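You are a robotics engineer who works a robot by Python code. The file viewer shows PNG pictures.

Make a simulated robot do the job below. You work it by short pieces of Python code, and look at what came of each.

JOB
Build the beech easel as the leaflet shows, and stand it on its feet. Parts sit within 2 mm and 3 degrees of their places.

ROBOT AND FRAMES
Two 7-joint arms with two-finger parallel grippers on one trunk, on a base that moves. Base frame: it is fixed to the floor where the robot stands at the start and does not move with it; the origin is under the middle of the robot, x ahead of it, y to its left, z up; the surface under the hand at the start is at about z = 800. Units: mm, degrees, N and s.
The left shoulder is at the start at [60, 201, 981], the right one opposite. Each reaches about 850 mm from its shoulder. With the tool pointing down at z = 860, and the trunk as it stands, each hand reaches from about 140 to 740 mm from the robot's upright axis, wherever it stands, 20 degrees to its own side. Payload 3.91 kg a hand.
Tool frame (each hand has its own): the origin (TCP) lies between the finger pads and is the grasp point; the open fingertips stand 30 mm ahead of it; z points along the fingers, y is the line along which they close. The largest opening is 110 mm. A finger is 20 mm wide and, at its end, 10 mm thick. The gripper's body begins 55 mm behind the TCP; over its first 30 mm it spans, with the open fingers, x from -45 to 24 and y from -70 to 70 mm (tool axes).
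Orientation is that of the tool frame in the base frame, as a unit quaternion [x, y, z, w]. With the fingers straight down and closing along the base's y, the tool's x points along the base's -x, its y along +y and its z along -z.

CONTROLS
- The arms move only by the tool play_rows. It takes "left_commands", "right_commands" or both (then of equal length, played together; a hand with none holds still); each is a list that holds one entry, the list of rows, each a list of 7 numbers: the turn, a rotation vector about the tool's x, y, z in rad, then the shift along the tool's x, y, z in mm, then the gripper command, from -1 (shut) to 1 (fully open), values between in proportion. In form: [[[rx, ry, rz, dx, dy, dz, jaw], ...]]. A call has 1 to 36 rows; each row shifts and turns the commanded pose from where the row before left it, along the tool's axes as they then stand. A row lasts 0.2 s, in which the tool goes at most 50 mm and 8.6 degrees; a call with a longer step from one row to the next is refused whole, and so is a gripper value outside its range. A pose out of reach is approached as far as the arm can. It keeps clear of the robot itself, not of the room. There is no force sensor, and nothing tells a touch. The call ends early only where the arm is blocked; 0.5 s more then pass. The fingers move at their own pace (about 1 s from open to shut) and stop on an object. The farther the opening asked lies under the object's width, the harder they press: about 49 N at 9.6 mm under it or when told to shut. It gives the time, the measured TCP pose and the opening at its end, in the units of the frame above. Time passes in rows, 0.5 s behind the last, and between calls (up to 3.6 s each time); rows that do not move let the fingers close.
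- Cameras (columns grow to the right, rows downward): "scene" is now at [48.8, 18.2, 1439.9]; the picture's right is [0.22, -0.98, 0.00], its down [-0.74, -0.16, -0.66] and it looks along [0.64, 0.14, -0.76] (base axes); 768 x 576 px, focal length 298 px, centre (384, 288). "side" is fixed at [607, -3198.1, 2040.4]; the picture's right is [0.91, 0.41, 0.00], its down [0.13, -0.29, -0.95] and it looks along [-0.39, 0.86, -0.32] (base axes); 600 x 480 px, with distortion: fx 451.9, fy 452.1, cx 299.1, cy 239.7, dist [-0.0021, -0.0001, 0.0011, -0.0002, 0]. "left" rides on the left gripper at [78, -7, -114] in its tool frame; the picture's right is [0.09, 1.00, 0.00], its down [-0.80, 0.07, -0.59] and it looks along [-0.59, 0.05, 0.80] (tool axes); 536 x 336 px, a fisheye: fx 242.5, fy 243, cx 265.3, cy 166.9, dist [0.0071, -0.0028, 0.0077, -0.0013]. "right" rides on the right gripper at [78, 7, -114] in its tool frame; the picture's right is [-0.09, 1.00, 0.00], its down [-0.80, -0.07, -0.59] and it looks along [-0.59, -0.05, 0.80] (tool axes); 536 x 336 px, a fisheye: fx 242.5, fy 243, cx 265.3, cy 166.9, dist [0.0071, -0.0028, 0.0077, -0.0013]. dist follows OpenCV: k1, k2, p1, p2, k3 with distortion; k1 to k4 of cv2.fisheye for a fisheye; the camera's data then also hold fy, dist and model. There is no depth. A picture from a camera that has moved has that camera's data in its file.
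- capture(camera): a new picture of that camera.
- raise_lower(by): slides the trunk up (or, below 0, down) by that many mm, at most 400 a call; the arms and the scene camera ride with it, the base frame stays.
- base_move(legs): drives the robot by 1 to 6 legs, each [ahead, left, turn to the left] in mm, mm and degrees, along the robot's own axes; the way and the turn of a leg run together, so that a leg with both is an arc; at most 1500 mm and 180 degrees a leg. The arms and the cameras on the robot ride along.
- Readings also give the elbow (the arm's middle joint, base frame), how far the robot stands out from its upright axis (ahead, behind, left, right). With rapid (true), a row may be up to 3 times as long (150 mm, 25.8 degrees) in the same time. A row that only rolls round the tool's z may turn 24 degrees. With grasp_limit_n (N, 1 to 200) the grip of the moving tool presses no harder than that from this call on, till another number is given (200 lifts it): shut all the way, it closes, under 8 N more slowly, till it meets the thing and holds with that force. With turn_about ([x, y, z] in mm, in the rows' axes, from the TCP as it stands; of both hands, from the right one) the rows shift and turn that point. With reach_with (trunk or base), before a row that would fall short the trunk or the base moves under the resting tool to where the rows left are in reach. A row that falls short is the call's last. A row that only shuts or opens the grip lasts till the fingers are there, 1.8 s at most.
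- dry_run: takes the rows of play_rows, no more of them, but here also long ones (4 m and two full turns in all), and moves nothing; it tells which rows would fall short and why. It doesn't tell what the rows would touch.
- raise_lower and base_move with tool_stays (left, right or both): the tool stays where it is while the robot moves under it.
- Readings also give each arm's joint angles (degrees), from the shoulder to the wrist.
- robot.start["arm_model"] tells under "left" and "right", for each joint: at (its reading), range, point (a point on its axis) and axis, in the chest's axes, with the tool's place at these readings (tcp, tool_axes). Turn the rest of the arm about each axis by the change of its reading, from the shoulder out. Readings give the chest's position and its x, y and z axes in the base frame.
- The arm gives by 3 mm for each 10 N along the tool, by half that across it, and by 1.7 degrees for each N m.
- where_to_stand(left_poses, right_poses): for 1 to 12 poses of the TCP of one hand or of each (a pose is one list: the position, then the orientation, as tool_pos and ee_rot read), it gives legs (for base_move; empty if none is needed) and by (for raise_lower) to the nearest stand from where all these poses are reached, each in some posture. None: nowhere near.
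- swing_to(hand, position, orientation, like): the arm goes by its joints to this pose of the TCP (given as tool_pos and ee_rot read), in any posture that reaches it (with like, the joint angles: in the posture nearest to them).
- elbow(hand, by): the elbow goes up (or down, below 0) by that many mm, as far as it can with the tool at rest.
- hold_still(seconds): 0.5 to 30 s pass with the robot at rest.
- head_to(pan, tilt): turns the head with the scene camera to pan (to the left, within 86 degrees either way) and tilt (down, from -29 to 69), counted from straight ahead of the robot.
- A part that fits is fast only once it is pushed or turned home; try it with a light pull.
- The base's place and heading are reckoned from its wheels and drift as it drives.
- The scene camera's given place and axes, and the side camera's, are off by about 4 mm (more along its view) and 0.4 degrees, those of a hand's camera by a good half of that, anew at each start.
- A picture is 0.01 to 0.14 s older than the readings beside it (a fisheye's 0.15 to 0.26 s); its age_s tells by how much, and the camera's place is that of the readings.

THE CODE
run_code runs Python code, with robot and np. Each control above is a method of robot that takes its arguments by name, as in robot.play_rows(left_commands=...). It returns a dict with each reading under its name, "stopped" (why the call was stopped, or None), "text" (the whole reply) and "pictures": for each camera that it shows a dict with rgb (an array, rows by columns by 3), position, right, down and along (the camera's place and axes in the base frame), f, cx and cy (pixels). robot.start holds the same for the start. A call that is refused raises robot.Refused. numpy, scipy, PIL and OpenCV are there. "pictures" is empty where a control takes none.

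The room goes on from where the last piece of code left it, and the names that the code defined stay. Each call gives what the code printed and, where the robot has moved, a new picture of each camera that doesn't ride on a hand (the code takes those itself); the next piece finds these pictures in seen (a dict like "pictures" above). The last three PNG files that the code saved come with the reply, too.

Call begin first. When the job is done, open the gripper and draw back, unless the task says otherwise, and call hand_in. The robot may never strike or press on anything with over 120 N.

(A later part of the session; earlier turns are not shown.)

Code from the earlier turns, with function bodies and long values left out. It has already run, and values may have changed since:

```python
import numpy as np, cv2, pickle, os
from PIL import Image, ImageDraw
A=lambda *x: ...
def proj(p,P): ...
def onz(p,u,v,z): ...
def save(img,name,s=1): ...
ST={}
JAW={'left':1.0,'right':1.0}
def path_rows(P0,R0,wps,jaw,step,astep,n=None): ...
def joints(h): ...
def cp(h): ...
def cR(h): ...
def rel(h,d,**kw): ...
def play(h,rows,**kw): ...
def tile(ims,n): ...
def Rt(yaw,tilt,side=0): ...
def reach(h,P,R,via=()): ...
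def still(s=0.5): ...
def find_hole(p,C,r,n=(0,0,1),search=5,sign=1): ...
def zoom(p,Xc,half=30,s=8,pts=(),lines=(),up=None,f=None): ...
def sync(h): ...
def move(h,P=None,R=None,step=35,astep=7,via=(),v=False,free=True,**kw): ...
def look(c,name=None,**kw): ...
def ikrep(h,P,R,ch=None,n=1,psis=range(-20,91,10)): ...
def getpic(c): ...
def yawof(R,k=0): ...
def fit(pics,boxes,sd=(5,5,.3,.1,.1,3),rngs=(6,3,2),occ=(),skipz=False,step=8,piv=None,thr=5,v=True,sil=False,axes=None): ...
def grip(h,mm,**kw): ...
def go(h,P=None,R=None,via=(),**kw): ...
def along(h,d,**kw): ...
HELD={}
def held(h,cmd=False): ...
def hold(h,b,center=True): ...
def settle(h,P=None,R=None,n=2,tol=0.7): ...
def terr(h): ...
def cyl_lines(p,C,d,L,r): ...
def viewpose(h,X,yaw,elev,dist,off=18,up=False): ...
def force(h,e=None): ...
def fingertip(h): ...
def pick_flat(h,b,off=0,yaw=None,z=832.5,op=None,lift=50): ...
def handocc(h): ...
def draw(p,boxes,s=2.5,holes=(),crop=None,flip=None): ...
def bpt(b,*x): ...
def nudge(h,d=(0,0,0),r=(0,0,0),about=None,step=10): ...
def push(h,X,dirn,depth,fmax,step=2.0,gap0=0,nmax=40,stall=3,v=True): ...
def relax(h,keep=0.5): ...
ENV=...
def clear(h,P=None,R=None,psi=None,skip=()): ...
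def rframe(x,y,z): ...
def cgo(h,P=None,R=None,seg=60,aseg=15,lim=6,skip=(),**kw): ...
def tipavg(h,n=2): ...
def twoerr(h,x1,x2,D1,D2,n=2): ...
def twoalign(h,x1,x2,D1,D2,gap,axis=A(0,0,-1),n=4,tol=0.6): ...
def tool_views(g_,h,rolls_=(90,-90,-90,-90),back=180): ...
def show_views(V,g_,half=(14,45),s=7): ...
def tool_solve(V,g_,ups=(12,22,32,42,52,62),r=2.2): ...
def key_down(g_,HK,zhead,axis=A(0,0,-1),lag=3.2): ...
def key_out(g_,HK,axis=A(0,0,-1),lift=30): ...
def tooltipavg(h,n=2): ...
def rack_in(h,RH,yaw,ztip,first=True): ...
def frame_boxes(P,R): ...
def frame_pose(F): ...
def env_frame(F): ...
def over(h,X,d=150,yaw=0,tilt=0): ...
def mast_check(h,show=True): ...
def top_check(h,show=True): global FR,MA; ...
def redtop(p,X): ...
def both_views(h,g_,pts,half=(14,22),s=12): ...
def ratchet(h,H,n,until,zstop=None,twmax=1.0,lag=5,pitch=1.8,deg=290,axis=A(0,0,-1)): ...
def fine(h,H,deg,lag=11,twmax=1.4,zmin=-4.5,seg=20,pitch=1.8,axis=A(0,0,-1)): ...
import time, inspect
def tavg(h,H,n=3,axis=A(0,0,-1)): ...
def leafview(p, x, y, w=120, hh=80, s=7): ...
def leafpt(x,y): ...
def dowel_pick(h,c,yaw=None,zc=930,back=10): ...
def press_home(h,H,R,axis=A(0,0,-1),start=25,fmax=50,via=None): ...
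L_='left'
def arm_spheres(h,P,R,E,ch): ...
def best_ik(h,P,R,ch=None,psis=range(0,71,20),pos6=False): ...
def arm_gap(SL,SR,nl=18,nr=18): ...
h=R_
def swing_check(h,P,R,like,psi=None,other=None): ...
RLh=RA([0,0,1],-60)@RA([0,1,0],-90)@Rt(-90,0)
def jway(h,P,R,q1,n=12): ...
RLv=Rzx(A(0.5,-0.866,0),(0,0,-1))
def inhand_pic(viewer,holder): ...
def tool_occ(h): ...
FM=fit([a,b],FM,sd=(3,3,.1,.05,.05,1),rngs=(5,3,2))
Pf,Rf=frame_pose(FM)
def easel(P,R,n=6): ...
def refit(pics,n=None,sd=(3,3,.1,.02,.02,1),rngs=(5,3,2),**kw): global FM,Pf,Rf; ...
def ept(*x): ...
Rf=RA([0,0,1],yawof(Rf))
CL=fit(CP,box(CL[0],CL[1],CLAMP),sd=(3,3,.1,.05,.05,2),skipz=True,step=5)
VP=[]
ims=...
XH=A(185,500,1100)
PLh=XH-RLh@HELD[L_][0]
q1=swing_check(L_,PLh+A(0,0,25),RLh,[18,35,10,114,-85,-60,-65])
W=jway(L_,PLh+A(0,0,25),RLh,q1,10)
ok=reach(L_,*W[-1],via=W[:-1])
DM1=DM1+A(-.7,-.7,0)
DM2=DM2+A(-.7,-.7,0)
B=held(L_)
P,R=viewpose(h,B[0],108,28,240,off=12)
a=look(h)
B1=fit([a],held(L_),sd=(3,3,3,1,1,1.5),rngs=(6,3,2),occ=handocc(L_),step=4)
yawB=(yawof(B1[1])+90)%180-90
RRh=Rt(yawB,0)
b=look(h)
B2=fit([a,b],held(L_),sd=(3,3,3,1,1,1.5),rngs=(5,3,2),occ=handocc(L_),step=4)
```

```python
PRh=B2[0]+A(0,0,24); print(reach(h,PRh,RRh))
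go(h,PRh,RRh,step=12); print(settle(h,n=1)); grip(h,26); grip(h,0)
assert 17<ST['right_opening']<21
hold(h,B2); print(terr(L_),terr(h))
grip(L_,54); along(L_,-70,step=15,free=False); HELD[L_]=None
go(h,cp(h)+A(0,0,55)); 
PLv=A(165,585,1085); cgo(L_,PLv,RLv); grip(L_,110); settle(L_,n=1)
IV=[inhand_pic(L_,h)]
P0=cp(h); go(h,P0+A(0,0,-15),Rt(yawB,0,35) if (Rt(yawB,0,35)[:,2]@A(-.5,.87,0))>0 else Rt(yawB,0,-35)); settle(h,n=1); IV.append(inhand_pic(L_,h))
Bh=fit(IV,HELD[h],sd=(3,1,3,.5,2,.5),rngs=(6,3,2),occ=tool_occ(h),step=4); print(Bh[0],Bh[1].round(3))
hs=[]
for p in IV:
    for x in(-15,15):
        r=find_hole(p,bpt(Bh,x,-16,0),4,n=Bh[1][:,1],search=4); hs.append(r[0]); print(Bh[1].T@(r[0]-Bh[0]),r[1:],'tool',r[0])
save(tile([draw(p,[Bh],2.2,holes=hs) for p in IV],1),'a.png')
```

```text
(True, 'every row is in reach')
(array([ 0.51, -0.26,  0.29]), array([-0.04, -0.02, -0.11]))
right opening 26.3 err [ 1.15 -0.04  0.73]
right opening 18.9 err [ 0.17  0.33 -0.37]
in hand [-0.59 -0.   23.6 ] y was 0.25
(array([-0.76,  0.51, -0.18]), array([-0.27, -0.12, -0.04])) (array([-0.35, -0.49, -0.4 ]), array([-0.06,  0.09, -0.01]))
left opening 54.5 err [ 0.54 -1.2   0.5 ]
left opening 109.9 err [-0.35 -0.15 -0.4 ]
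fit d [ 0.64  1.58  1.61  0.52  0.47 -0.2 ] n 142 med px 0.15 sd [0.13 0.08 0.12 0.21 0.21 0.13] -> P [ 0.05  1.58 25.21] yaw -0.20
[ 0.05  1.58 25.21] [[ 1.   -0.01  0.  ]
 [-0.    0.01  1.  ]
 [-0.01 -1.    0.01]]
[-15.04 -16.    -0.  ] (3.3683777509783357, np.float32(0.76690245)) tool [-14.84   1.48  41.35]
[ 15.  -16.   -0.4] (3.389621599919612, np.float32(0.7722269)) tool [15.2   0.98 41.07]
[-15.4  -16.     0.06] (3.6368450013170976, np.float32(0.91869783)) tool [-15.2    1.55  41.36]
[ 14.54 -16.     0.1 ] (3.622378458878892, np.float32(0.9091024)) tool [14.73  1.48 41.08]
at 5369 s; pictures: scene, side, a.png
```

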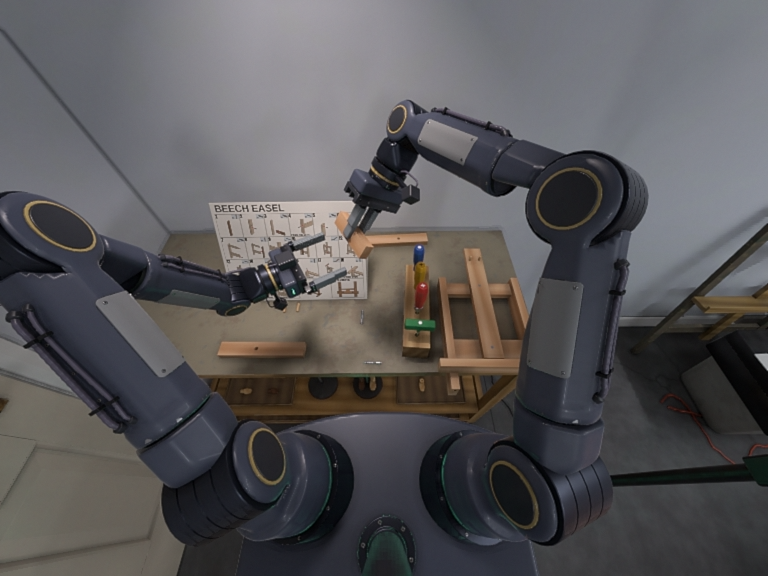

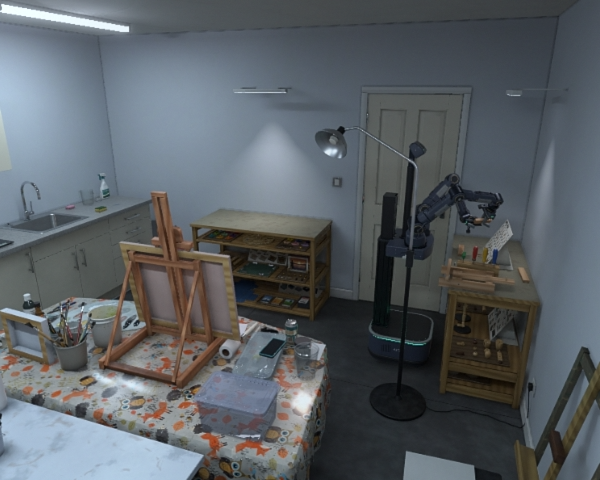

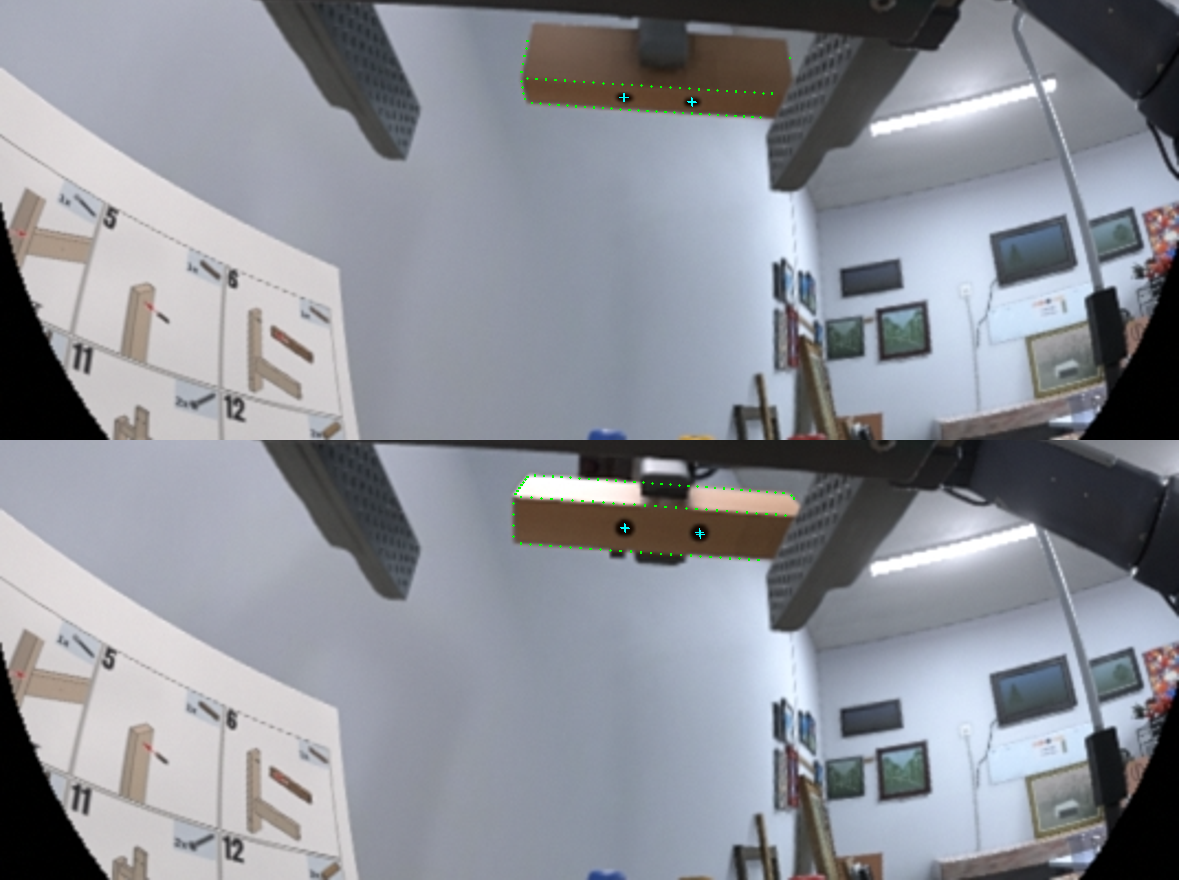

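```python
HELD[h][0]=A(-0.3,0,24.0); print(HELD[h][1].round(3))
go(h,A(175,480,1185),Rt(yawB,0)); cgo(L_,A(90,640,1085),RLv)
Dm=(DM1+DM2)/2; Rc_=Rt(90+yawof(Rf),0); print(ikrep(h,Dm+A(0,0,40),Rc_))
cgo(h,A(200,300,1130),Rt(60,0)); cgo(h,A(300,160,1010),Rc_); cgo(h,Dm+A(0,0,70),Rc_); print(joints(h),ST['right_elbow'])
Pp,Rp=A(60,660,1090),Rt(0,10)
q1=swing_check(L_,Pp,Rp,[12,6,19,122,-31,49,25])
W=jway(L_,Pp,Rp,q1,8); ok=reach(L_,*W[-1],via=W[:-1]); assert ok[0]
for P,R in W: move(L_,P,R,astep=7)
grip(L_,48); RLd=Rt(-90+yawof(Rf),15); PLd=ept(-120,100,84)+A(-.7,0,0)
cgo(L_,A(10,400,1080),Rt(-70,15),seg=80); cgo(L_,PLd+A(0,15,70),RLd); settle(L_,n=1); a=look(L_)
b=fit([a],FM,sd=(3,3,.1,.02,.02,1),rngs=(5,3,2)); dL=(b[5][0]-FM[5][0])*A(1,1,0); print(dL+A(.7,0,0))
PLd=PLd+dL+A(.7,0,0)
go(L_,PLd,RLd,step=12); settle(L_,n=2); grip(L_,26); grip(L_,0); nudge(L_,(0,0,-7),step=2); print(terr(L_),force(L_))
```

```text
[[ 1. -0. -0.]
 [ 0. -0.  1.]
 [-0. -1. -0.]]
r m37 psi-20 [  -4   75  -42   39   22   69 -104] el[  72  232 1232]
[  9.4  67.    6.5  41.  -27.2  71.3 -87.5] [  52.37  146.86 1248.7 ]
q [  33.   31.   -4.  124. -101.  -79.   14.] -> [ 12.   6.  20. 122. -31.  49.  26.] m30 arm (111, 'leaflet', 46, np.float64(0.42)) other 271 load (999,) load-other 999 self 999 tcp [  60.  639. 1061.] [ 185.  690. 1090.]
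left opening 48.5 err [ 2.02  1.02 -1.  ]
fit d [-1.07 -1.13 -0.7   0.03 -0.    0.09] n 388 med px 0.20 sd [0.06 0.09 0.13 0.02 0.02 0.02] -> P [112.99 269.82 827.3 ] yaw -0.33
[-0.21 -1.35  0.  ]
left opening 26.3 err [ 1.25 -0.71  0.3 ]
left opening 19.4 err [ 1.29 -0.11 -0.4 ]
(array([-0.11, -0.64,  7.16]), array([-0.04,  0.16, -0.1 ])) [ -0.78 -10.11  25.99]
at 5409 s; pictures: scene, side
```

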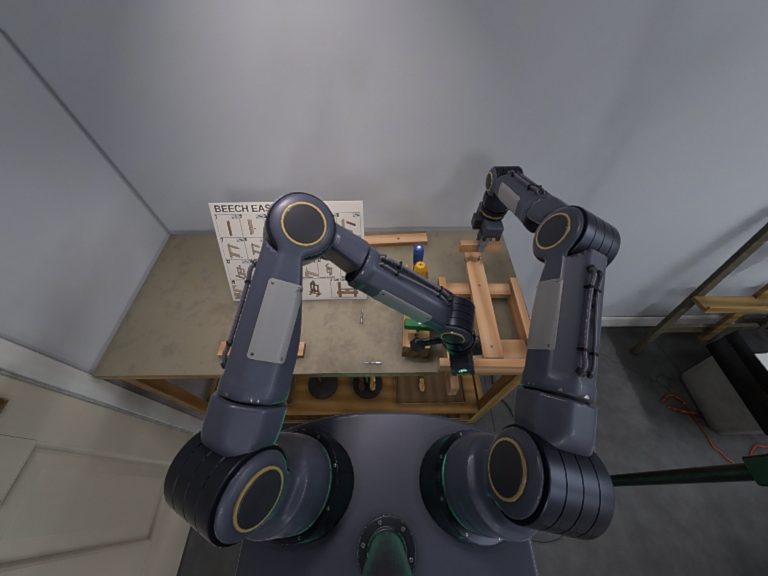

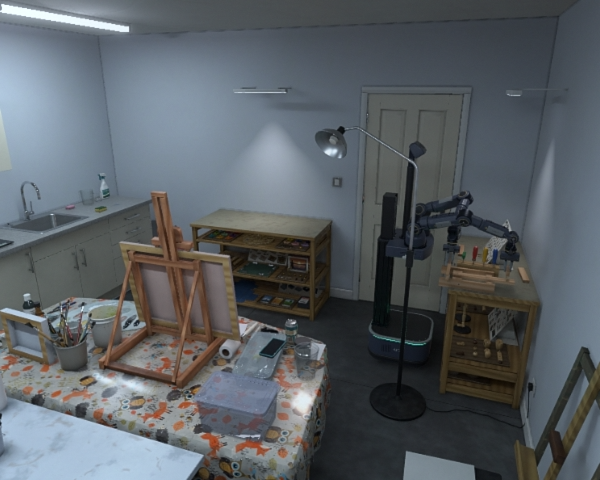

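```python
go(h,Dm+A(0,0,45),Rc_,step=8); settle(h,n=2)
x1=(-15,-16,0); x2=(15,-16,0)
twoalign(h,x1,x2,DM1,DM2,3.0)
X=bpt(held(h),0,-16,0); g=X[2]-856
got,F=push(h,X,(0,0,-1),g-11,22,step=1.5,gap0=g); print(twoerr(h,x1,x2,DM1,DM2))
```

```text
e [0.01 1.03 2.13] [-0.03  1.03  2.3 ]
  e [0.7  0.67 0.25] [0.66 0.67 0.23]
  e [0.72 0.68 0.23] [0.68 0.68 0.2 ]
  e [ 0.08 -0.7   0.42] [ 0.28 -0.7   0.3 ]
push 20.0:0N 19.1:0N 16.9:0N 15.6:0N 15.0:1N 14.7:5N 14.9:11N 14.8:16N 14.6:20N 14.0:23N | lat [0.46 0.3  0.  ] rot [ 0.22 -0.21 -0.04]
[[-0.28 -0.38 -4.03]
 [-0.33 -0.37 -3.99]]
at 5432 s; pictures: scene, side
```

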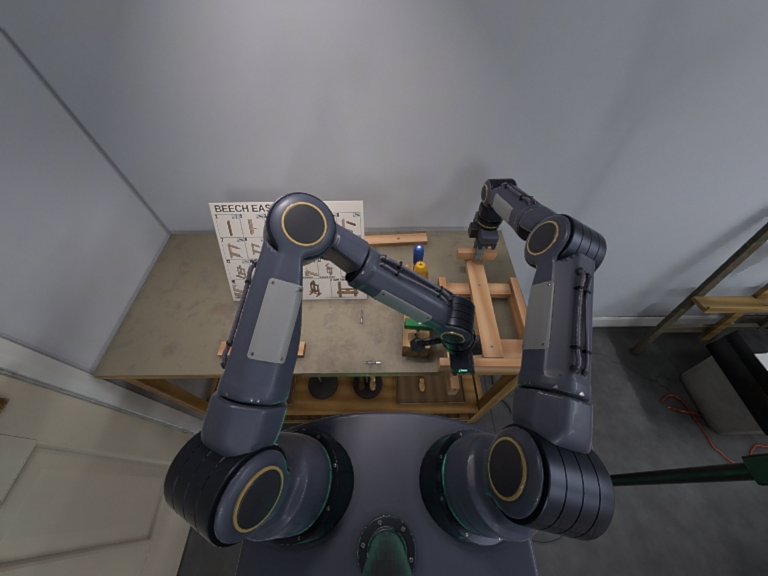

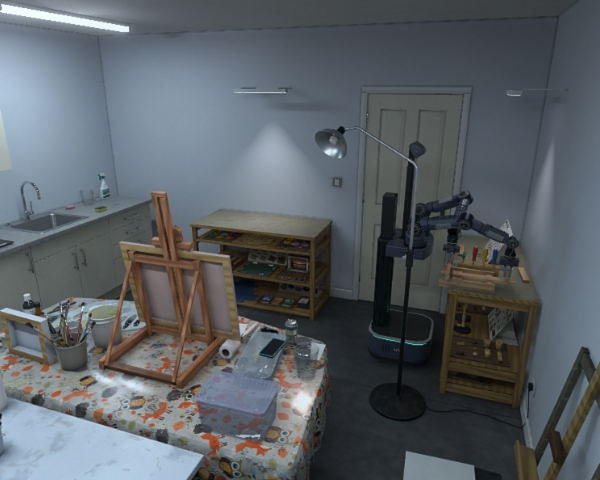

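```python
relax(h,0.5)
X=bpt(held(h),0,-16,0); g=X[2]-856
got,F=push(h,X,(0,0,-1),g+1,50,step=2.5,gap0=g); print(twoerr(h,x1,x2,DM1,DM2,1),terr(L_)); relax(h,0)
a=look(h,free=False); save(draw(a,[held(h),FM[4]],2.2),'a.png')
```

```text
push 14.0:8N 14.0:16N 12.9:21N 12.4:27N 11.8:34N 11.7:42N 10.2:45N 9.8:52N | lat [1.05 0.16 0.  ] rot [ 0.03 -0.07  0.03]
[[ 0.75 -0.22 -8.28]
 [ 0.72 -0.22 -8.25]] (array([ 0.17, -0.35,  6.52]), array([-0.25,  0.04, -0.05]))
at 5444 s; pictures: scene, side, a.png
```

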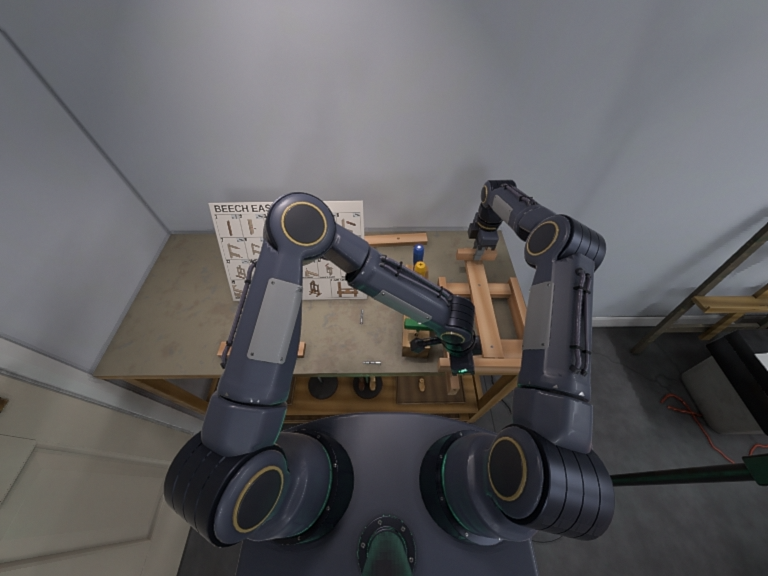

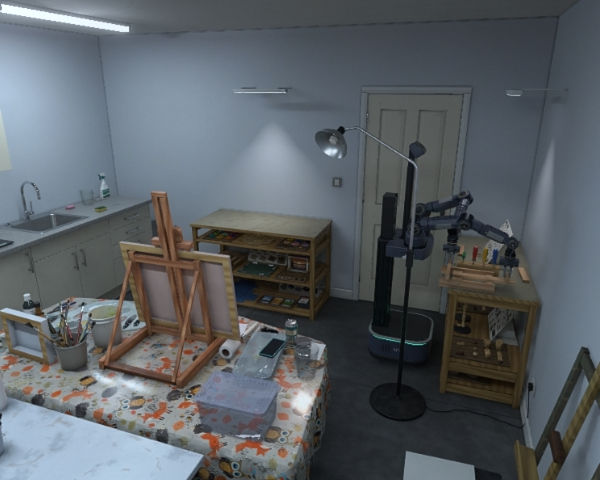

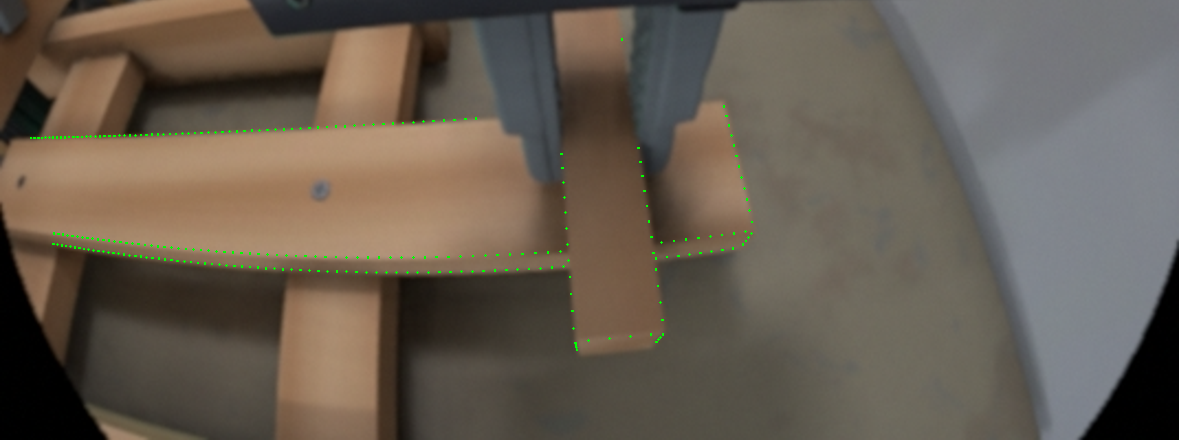

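```python
grip(h,40); rel(h,(0,0,50),free=False,step=15); HELD[h]=None; grip(h,0); sync(h)
Rp=Rt(90+yawof(Rf),0); Cc=A(Dm[0]+0.5,Dm[1],888)
src=r'''
def press2(h,X,R,g0,fmax=62,depth=12,step=3,axis=A(0,0,-1),back=6):
    """fingertip press on X (its place when seated); the face now stands about g0 above it"""
    P=A(X)-axis*(30+g0+back); go(h,P,R,step=10,free=False); still(); t=fingertip(h); g=-(t-X)@axis
    got,F=push(h,t,axis,back+depth,fmax,step=step,gap0=g); r=g-got
    move(h,A(X)-axis*(30+g0+back),R,free=False,step=10); return r
'''
open('h33.py','w').write(src); exec(compile(src,'h33.py','exec'))
go(h,Cc+A(0,18,52),Rp); settle(h,n=1)
for y in(18,-18):
    print(y,press2(h,Cc+A(0,y,0),Rp,10,fmax=58))
print(terr(L_))
```

```text
right opening 39.9 err [1.92 0.05 1.12]
right opening 0.2 err [2.23 1.43 1.12]
push 12.3:0N 10.1:0N 10.0:8N 10.0:18N 9.9:28N 9.7:37N 9.6:47N 9.1:55N 8.3:62N | lat [-1.93 -0.68  0.  ] rot [-0.28 -0.2  -0.03]
right cmd [353.34 175.69 934.  ] err [-2.19 -2.81 -0.1 ] [ 0.24 -0.09 -0.03] open 0.2
18 8.256806527273397
push 12.0:0N 8.3:0N 8.1:6N 7.9:16N 7.9:26N 8.3:37N 8.3:47N 8.1:56N 8.6:68N | lat [-0.39 -0.11  0.  ] rot [-0.11 -0.27  0.06]
-18 8.582970134964057
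(array([ 0.47, -0.54,  6.5 ]), array([-0.37, -0.03,  0.06]))
at 5473 s; pictures: scene, side
```

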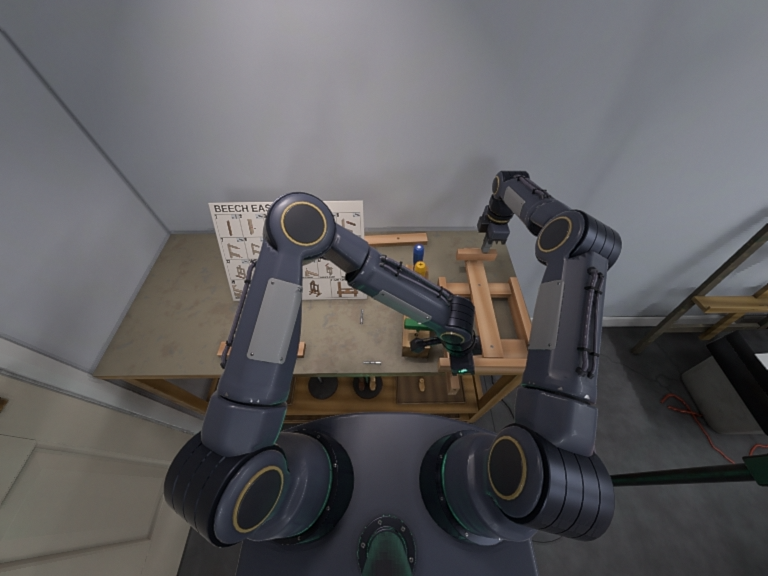

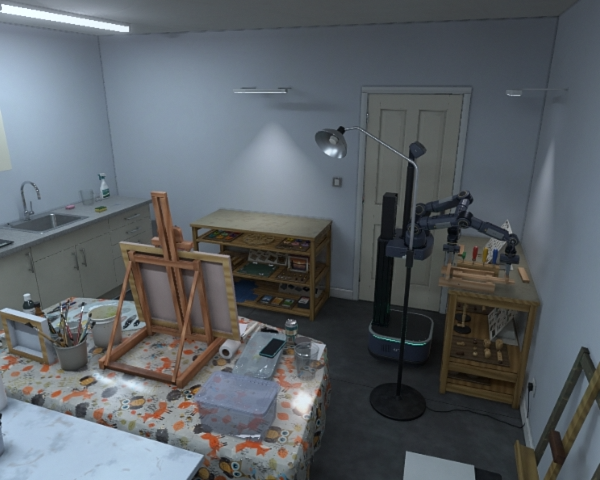

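```python
src=r'''
def quick_press(h,X,R,g0,F=60,axis=A(0,0,-1),back=5):
    P=A(X)-axis*(30+g0+back)
    play(h,path_rows(cp(h),cR(h),[(P,R)],JAW[h],20,5)+path_rows(P,R,[(P+axis*(back+3),R)],JAW[h],4,5)+path_rows(P+axis*(back+3),R,[(P+axis*(back+0.3*F),R)],JAW[h],2.5,5)); still()
    gs=[]
    for i in range(3):
        gs.append(-(fingertip(h)-X)@axis); still()
    g=float(np.mean(gs)); Fm=(g-(g0-0.3*F))/0.3
    play(h,path_rows(cp(h),cR(h),[(P,R)],JAW[h],12,5)); return g,Fm
'''
open('h34.py','w').write(src); exec(compile(src,'h34.py','exec'))
g0=8.2
for k in range(6):
    y=27*(-1)**k; g,F=quick_press(h,Cc+A(1,y,0),Rp,g0,60); print(y,'%.2f %.0fN'%(g,F)); g0=0.5*g0+0.5*g
print(terr(L_))
```

```text
27 7.92 59N
-27 8.70 62N
27 7.01 55N
-27 7.27 59N
27 7.21 59N
-27 7.26 60N
(array([ 0.36, -0.53,  7.23]), array([-0.46, -0.09,  0.12]))
at 5505 s; pictures: scene, side
```

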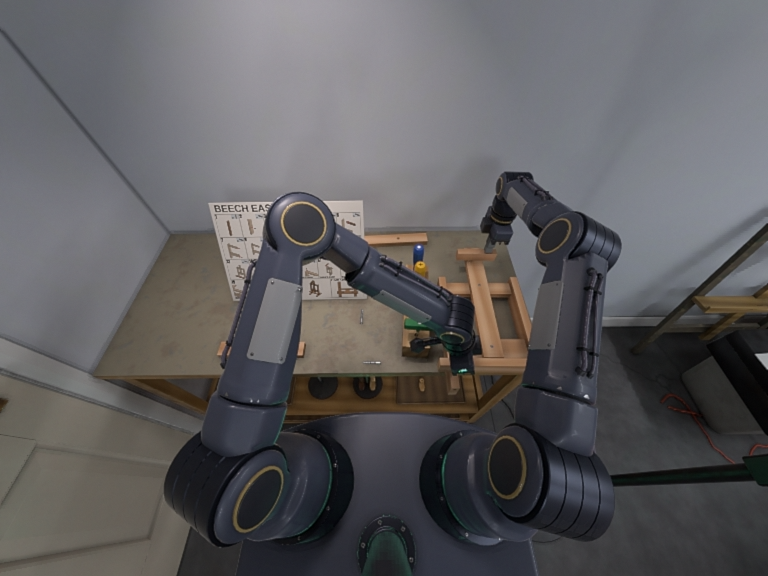

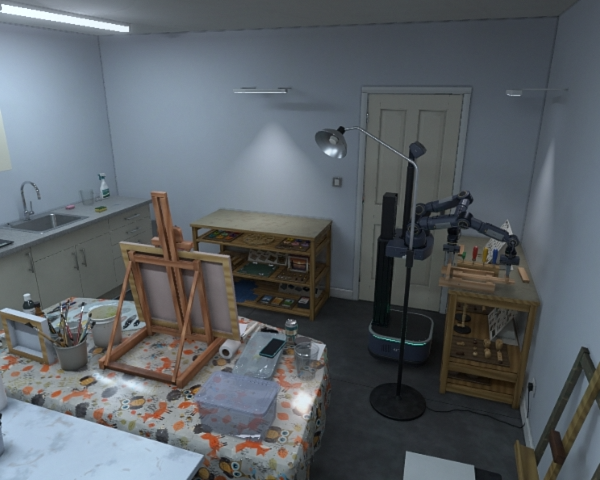

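```python
g0=7.2
for k in range(8):
    y=42*(-1)**k; g,F=quick_press(h,Cc+A(1,y,0),Rp,g0,60); print(y,'%.2f %.0fN'%(g,F)); g0=0.5*g0+0.5*g
g,F=quick_press(h,Cc+A(1,0,0),Rp,g0,60); print(0,'%.2f %.0fN'%(g,F))
print(terr(L_))
```

```text
42 6.97 59N
-42 6.89 59N
42 6.93 60N
-42 6.75 59N
42 6.67 59N
-42 6.53 59N
42 5.48 56N
-42 6.09 60N
0 6.54 62N
(array([ 1.48, -0.52,  7.61]), array([-0.51, -0.18,  0.17]))
at 5555 s; pictures: scene, side
```

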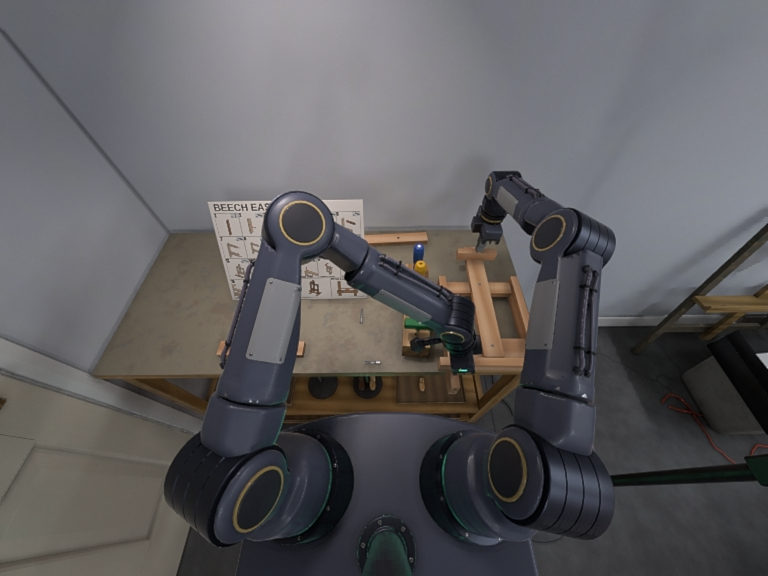

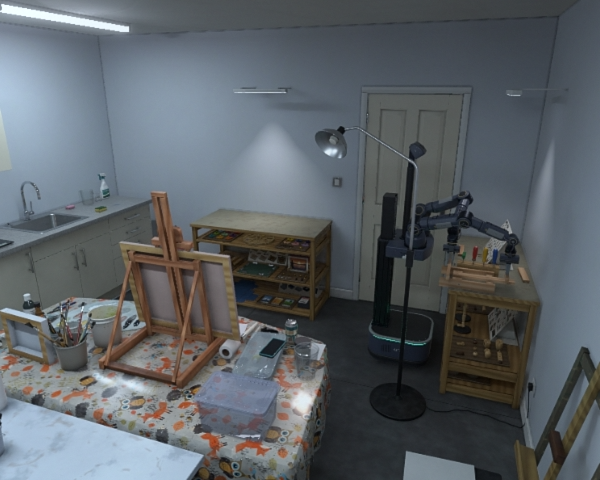

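```python
t0=time.time()
def gapavg(X,n=4): return float(np.mean([(still(),fingertip(h)[2]-X[2])[1] for i in range(n)]))
X=Cc+A(1,0,0); go(h,X+A(0,0,30+6.5+3),Rp,free=False); nudge(h,(0,0,-(3+19.8)),step=2.5)
for k in range(4):
    g=gapavg(X); print('%.2f'%g,'F %.0f'%((g+30+888-cp(h)[2])/.3)); still(8)
print(time.time()-t0)
nudge(h,(0,0,24),step=8)
```

```text
right cmd [354.34 157.69 927.5 ] err [-1.13 -3.31  0.4 ] [ 0.24 -0.09 -0.03] open 0.2
6.11 F 65
6.12 F 65
6.07 F 65
5.50 F 63
305.0744626522064
at 5600 s; pictures: scene, side
```

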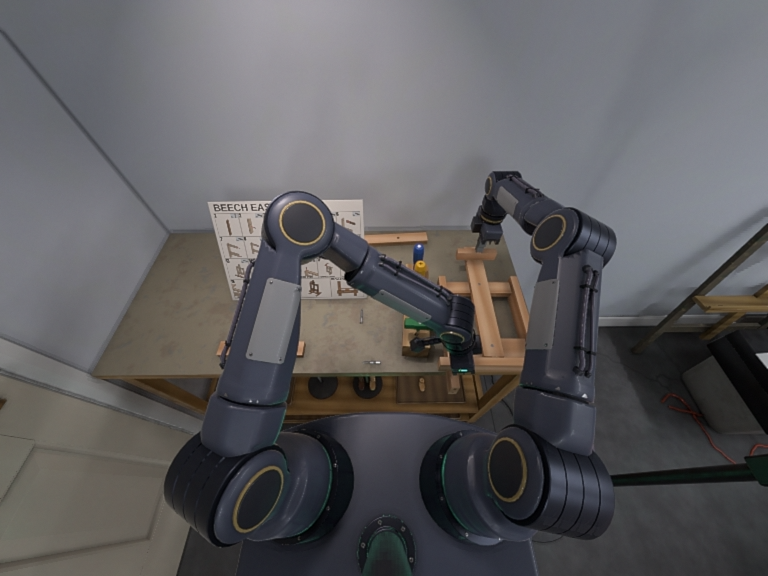

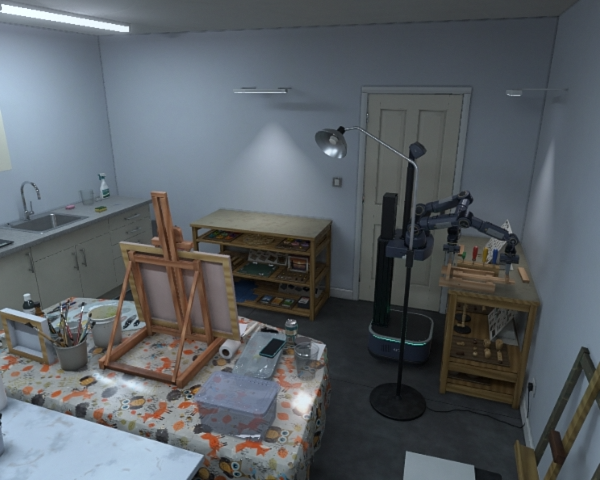

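```python
t0=time.time(); still(1); t1=time.time(); p=getpic('right'); t2=time.time(); print(t1-t0,t2-t1)
```

```text
5.360687017440796 1.8854796886444092
at 5601 s; pictures: scene, side
```

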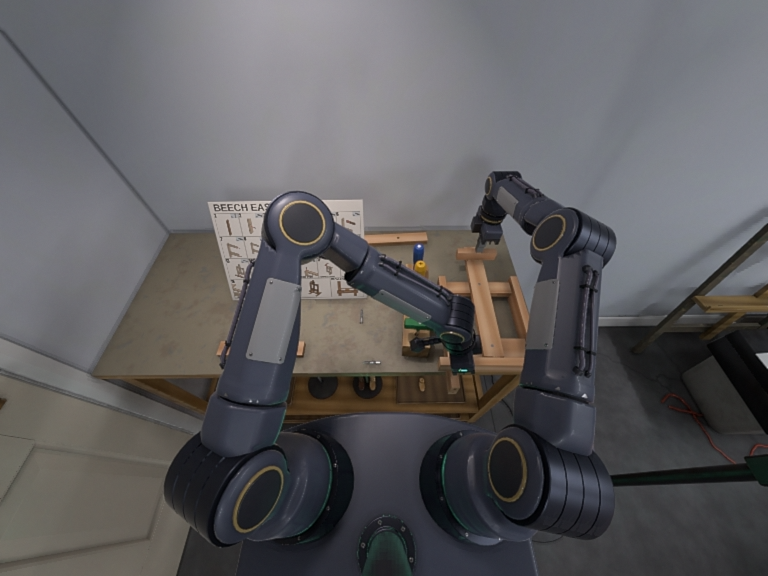

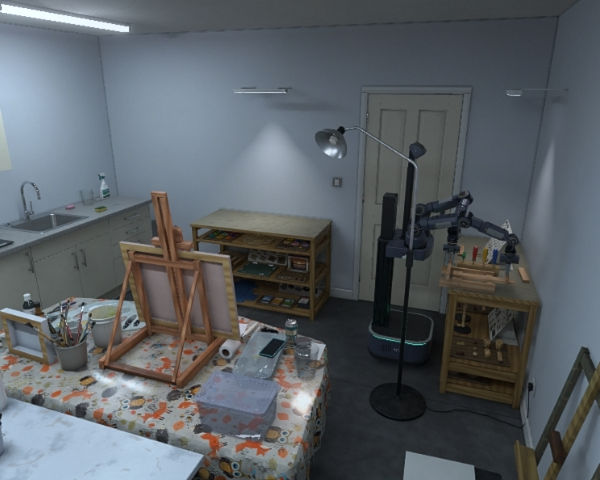

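```python
Rk=Rt(yawof(Rf),0); X=Cc+A(0.5,1.0,0)
go(h,X+A(0,0,55),free=False); sync(h); go(h,X+A(0,0,55),Rk); grip(h,88); go(h,X+A(0,0,40),Rk,step=8); settle(h,n=1); print(fingertip(h)-X)
src=r'''
def rock(h,X,R,g0,F=62,ang=5.5,n=6):
    P=A(X)+A(0,0,30+g0-0.3*F); rows=path_rows(cp(h),cR(h),[(P,R)],JAW[h],4,5); a=np.radians(ang); J=JAW[h]
    rows+=[[a,0,0,0,0,0,J],[0,0,0,0,0,0,J]]
    for k in range(2*n-1):
        s=-1 if k%2==0 else 1; rows+=[[s*a,0,0,0,0,0,J],[s*a,0,0,0,0,0,J],[0,0,0,0,0,0,J]]
    rows+=[[a,0,0,0,0,0,J]]
    r=play(h,[[float(x) for x in r] for r in rows])
    if r['stopped']: return None
    g=gapavg(X,2); print('gap %.2f F %.0f'%(g,(g-g0)/.3+F),'lat',(fingertip(h)-X)[:2]); return g
'''
open('h35.py','w').write(src); exec(compile(src,'h35.py','exec'))
g=rock(h,X,Rk,6.0,n=5); print(terr(L_))
```

```text
right opening 87.5 err [ 0.43 -0.77  0.2 ]
[-1.65 -0.69  9.62]
gap 4.28 F 56 lat [4.58 0.17]
(array([ 1.99, -0.7 ,  6.77]), array([-0.55, -0.27,  0.28]))
at 5618 s; pictures: scene, side
```

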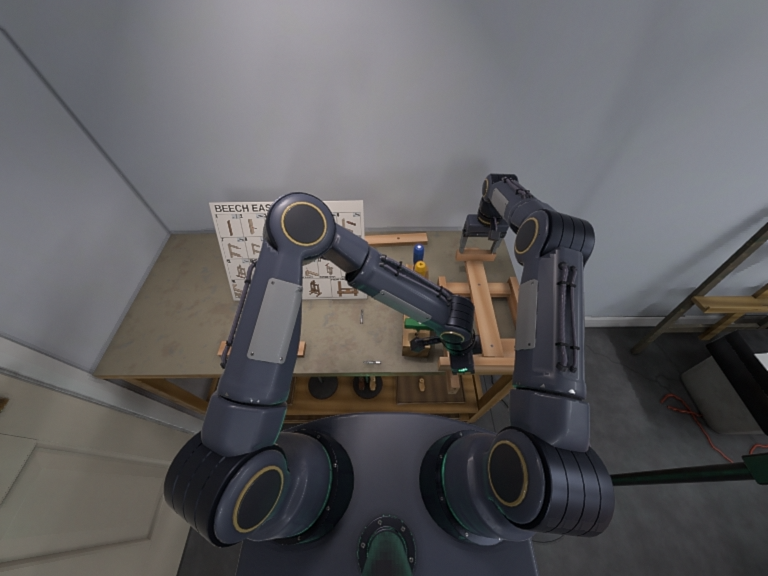

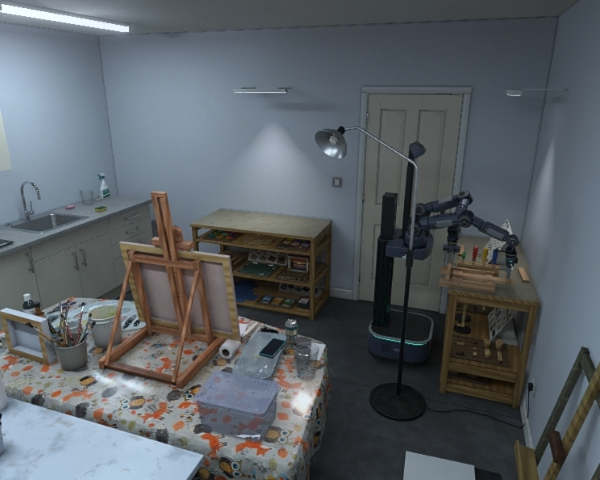

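```python
def reseat_rock(g0,du=-1.5,**kw):
    play(h,path_rows(cp(h),cR(h),[(A(cp(h)[0],cp(h)[1],X[2]+30+g0+6),Rk)],JAW[h],10,5)); still(); e=fingertip(h)-X; print('up',e)
    return rock(h,X+A(du-np.clip(e[0]-(cp(h)[0]-X[0]),-2,2)*0.5,0,0),Rk,g0,**kw)
g=reseat_rock(4.2,F=64,n=5)
g=reseat_rock(g,F=64,n=5); print(terr(L_))
```

```text
up [-0.19 -1.99  9.6 ]
gap 2.44 F 58 lat [3.2  0.61]
up [-0.86 -0.72  8.88]
gap 0.59 F 58 lat [ 3.21 -0.6 ]
(array([ 1.91, -0.6 ,  6.79]), array([-0.56, -0.27,  0.29]))
at 5639 s; pictures: scene, side
```

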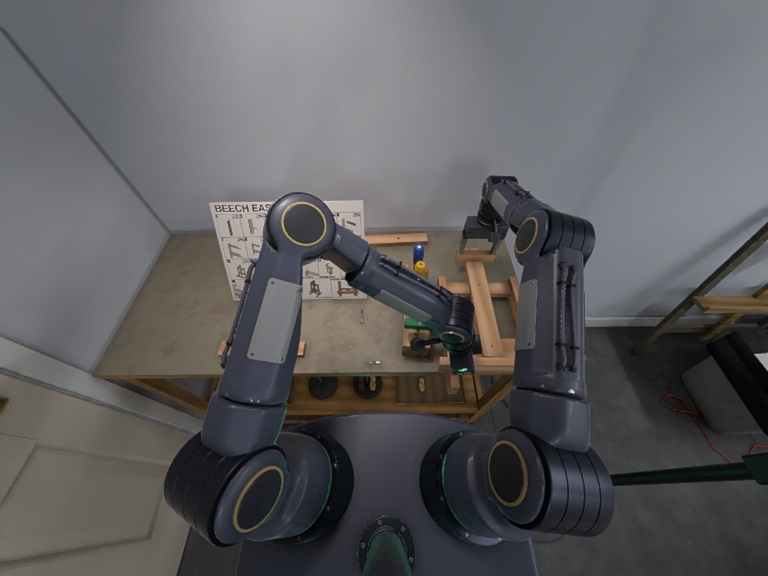

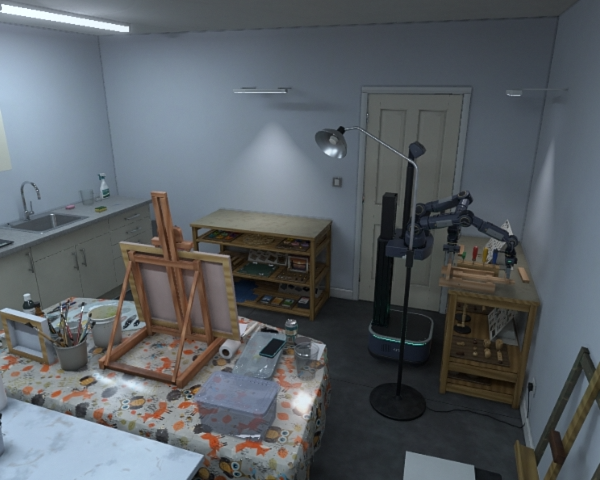

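```python
g=reseat_rock(0.5,F=64,n=4)
g=reseat_rock(min(g,0),F=64,n=3)
play(h,path_rows(cp(h),cR(h),[(A(cp(h)[0],cp(h)[1],X[2]+30+8),Rk)],JAW[h],8,5)); rel(h,(-10,0,45),free=False); sync(h)
nudge(L_,(0,0,7),step=3); grip(L_,48); go(L_,PLd+A(0,15,70),RLd,free=False); sync(L_)
FM=easel(Pf,Rf,7); env_frame(FM); grip(h,110)
P,R=viewpose(h,ept(230,0,30),10,22,200,off=5); print(P,clear(h,P,R),ikrep(h,P,R))
```

```text
up [-1.81 -0.46  6.66]
gap 0.50 F 64 lat [ 2.72 -0.62]
up [-1.87 -0.78  6.81]
gap -0.24 F 63 lat [ 2.29 -0.61]
left opening 47.9 err [ 0.82 -1.08  1.1 ]
right opening 109.7 err [-1.54  0.35 -0.51]
[295.95 143.69 949.35] [(46, 'clamp', 42), (52, 'mast', 38), (70, 'stileB', 38)] r m49 psi-20 [-11  60 -46 103 -36 -55  31] el[  35  231 1319]
at 5664 s; pictures: scene, side
```

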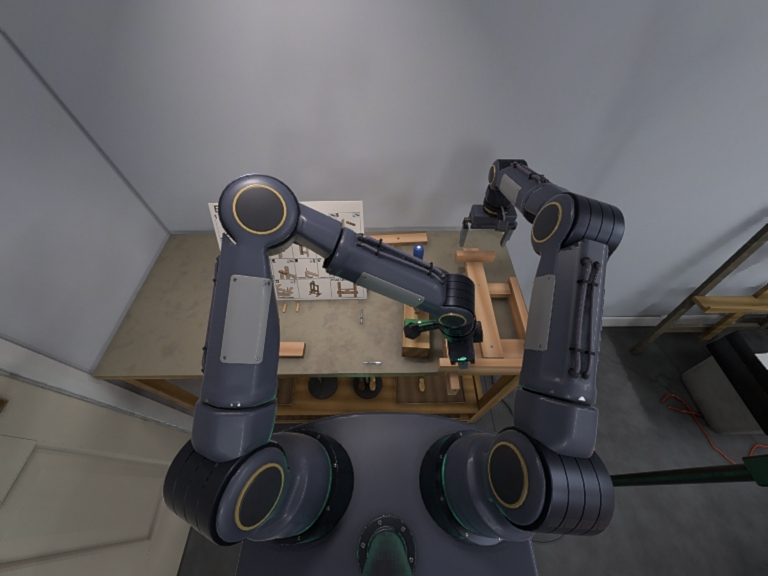

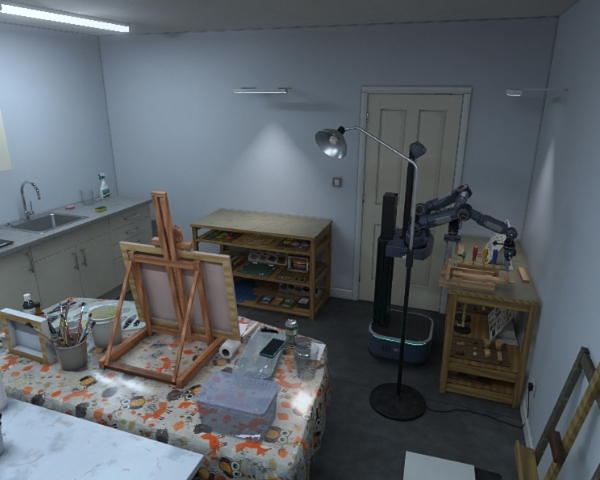

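```python
cgo(L_,A(10,400,1080),Rt(-70,15),seg=120,aseg=25); cgo(L_,A(60,640,1100),Rt(-20,10),seg=120,aseg=25)
X=ept(232,-22,28); P,R=viewpose(h,X,52,28,185,off=20); print(P,clear(h,P,R),ikrep(h,P,R))
cgo(h,P,R); a=look(h); refit([a],7)
b=fit([a],FM[6],sd=(1,1,3,.3,.3,.5),rngs=(3,2),step=4,occ=[FM[4]])
save(tile([zoom(a,X,(60,35),8,up=(0,0,1))],1),'a.png'); save(draw(a,FM,2),'b.png')
```

```text
[332.02 108.95 909.4 ] [(23, 'clamp', 42), (28, 'mast', 46), (49, 'urail', 46)] r m58 psi20 [  28   60    2   61   31   47 -102] el[   6   52 1253]
fit d [ 0.54  0.81  0.05 -0.03 -0.    0.19] n 156 med px 0.15 sd [0.13 0.21 0.07 0.02 0.02 0.06] -> P [114.61 271.76 828.05] yaw -0.23
easel [114.16 161.76 828.  ] yaw -0.23
fit d [ 0.19  0.04  0.06 -0.16 -0.19 -0.09] n 112 med px 0.08 sd [0.24 0.28 0.15 0.1  0.2  0.16] -> P [354.64 160.02 872.06] yaw 89.68
at 5675 s; pictures: scene, side, a.png, b.png
```

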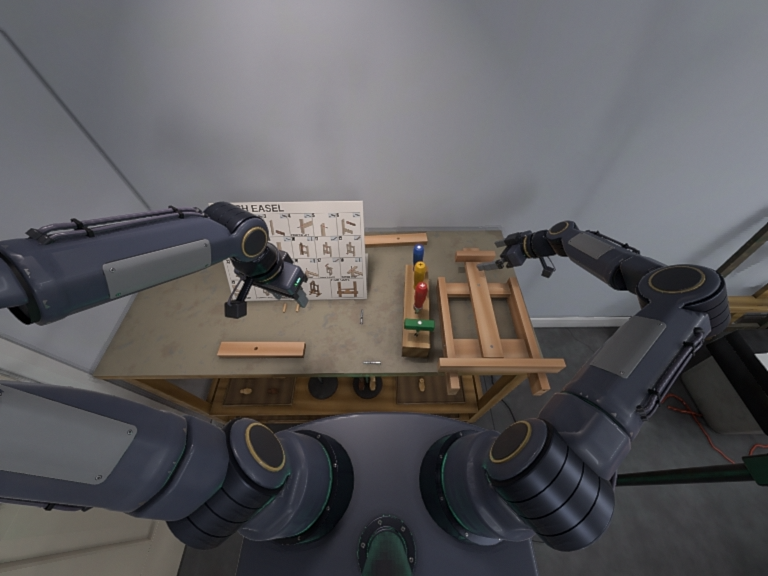

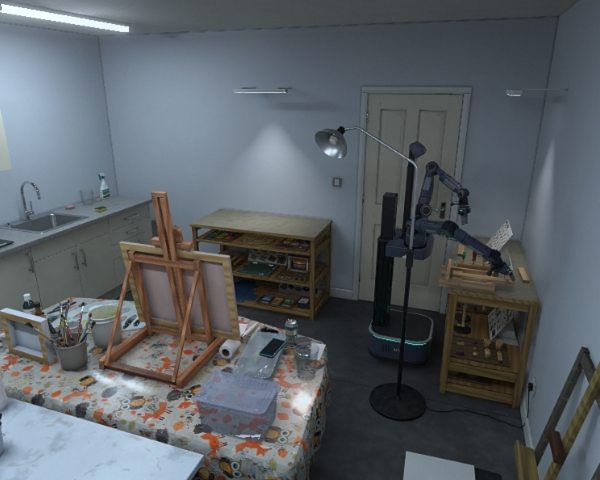

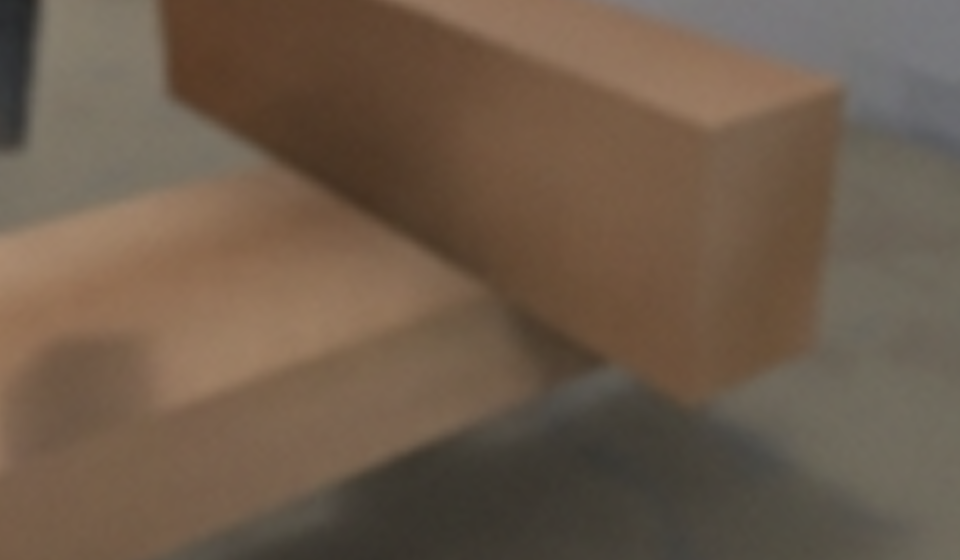

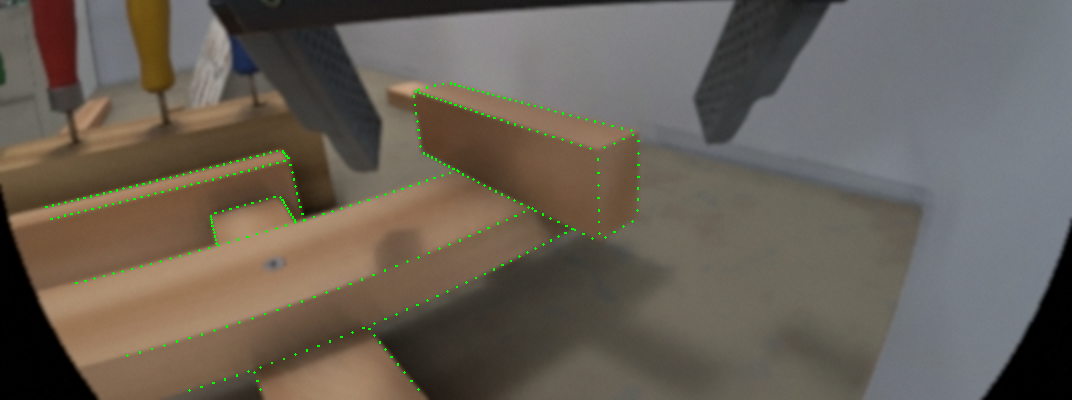

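```python
cgo(h,A(250,130,1000),Rt(30,20),seg=120,aseg=25); cgo(h,A(60,230,1100),Rt(0,10),seg=120,aseg=25)
sp=getpic('side'); sp['model']=None
for n,uv in[('shelf front right',(313,321)),('shelf back right',(329,297)),('lamp',(399,402)),('bench leg',(443,392))]:
    print(n,onz(sp,*uv,0).round())
print('shelf top corners',onz(sp,316,236,800).round(),onz(sp,333,220,800).round())
X0,Y0,H0=ST['robot x, y, heading']; print(X0,Y0,H0,ST['stands out'])
im=Image.fromarray(sp['rgb']).crop((320,120,540,420)).resize((880,1200),Image.BICUBIC); d=ImageDraw.Draw(im)
def pl(pts,col):
    uv=(proj(sp,A(pts))+.5-A(320,120))*4; d.line([tuple(x) for x in uv],fill=col)
for z,col in[(50,(255,0,0)),(250,(255,255,0))]:
    pl([rframe(x,y,z) for x,y in[(287,-260),(287,260),(-287,260),(-287,-260),(287,-260)]],col)
for z in(850,950,1050):
    pl([rframe(x,y,z) for x,y in[(186,260),(186,-260),(-100,-260)]],(0,255,0))
im.save('a.png')
```

```text
nearest (18, 'clamp', 42, [319.0, 112.0, 923.0])
shelf front right [-1125.   653.     0.]
shelf back right [-1127.  1182.     0.]
lamp [-220. -214.    0.]
bench leg [56.  0.  0.]
shelf top corners [-1128.   721.   800.] [-1125.  1253.   800.]
-314.9517154494925 438.8723975820122 0.3259884493378298 [414.0, 287.0, 415.0, 377.0]
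at 5680 s; pictures: scene, side, a.png
```

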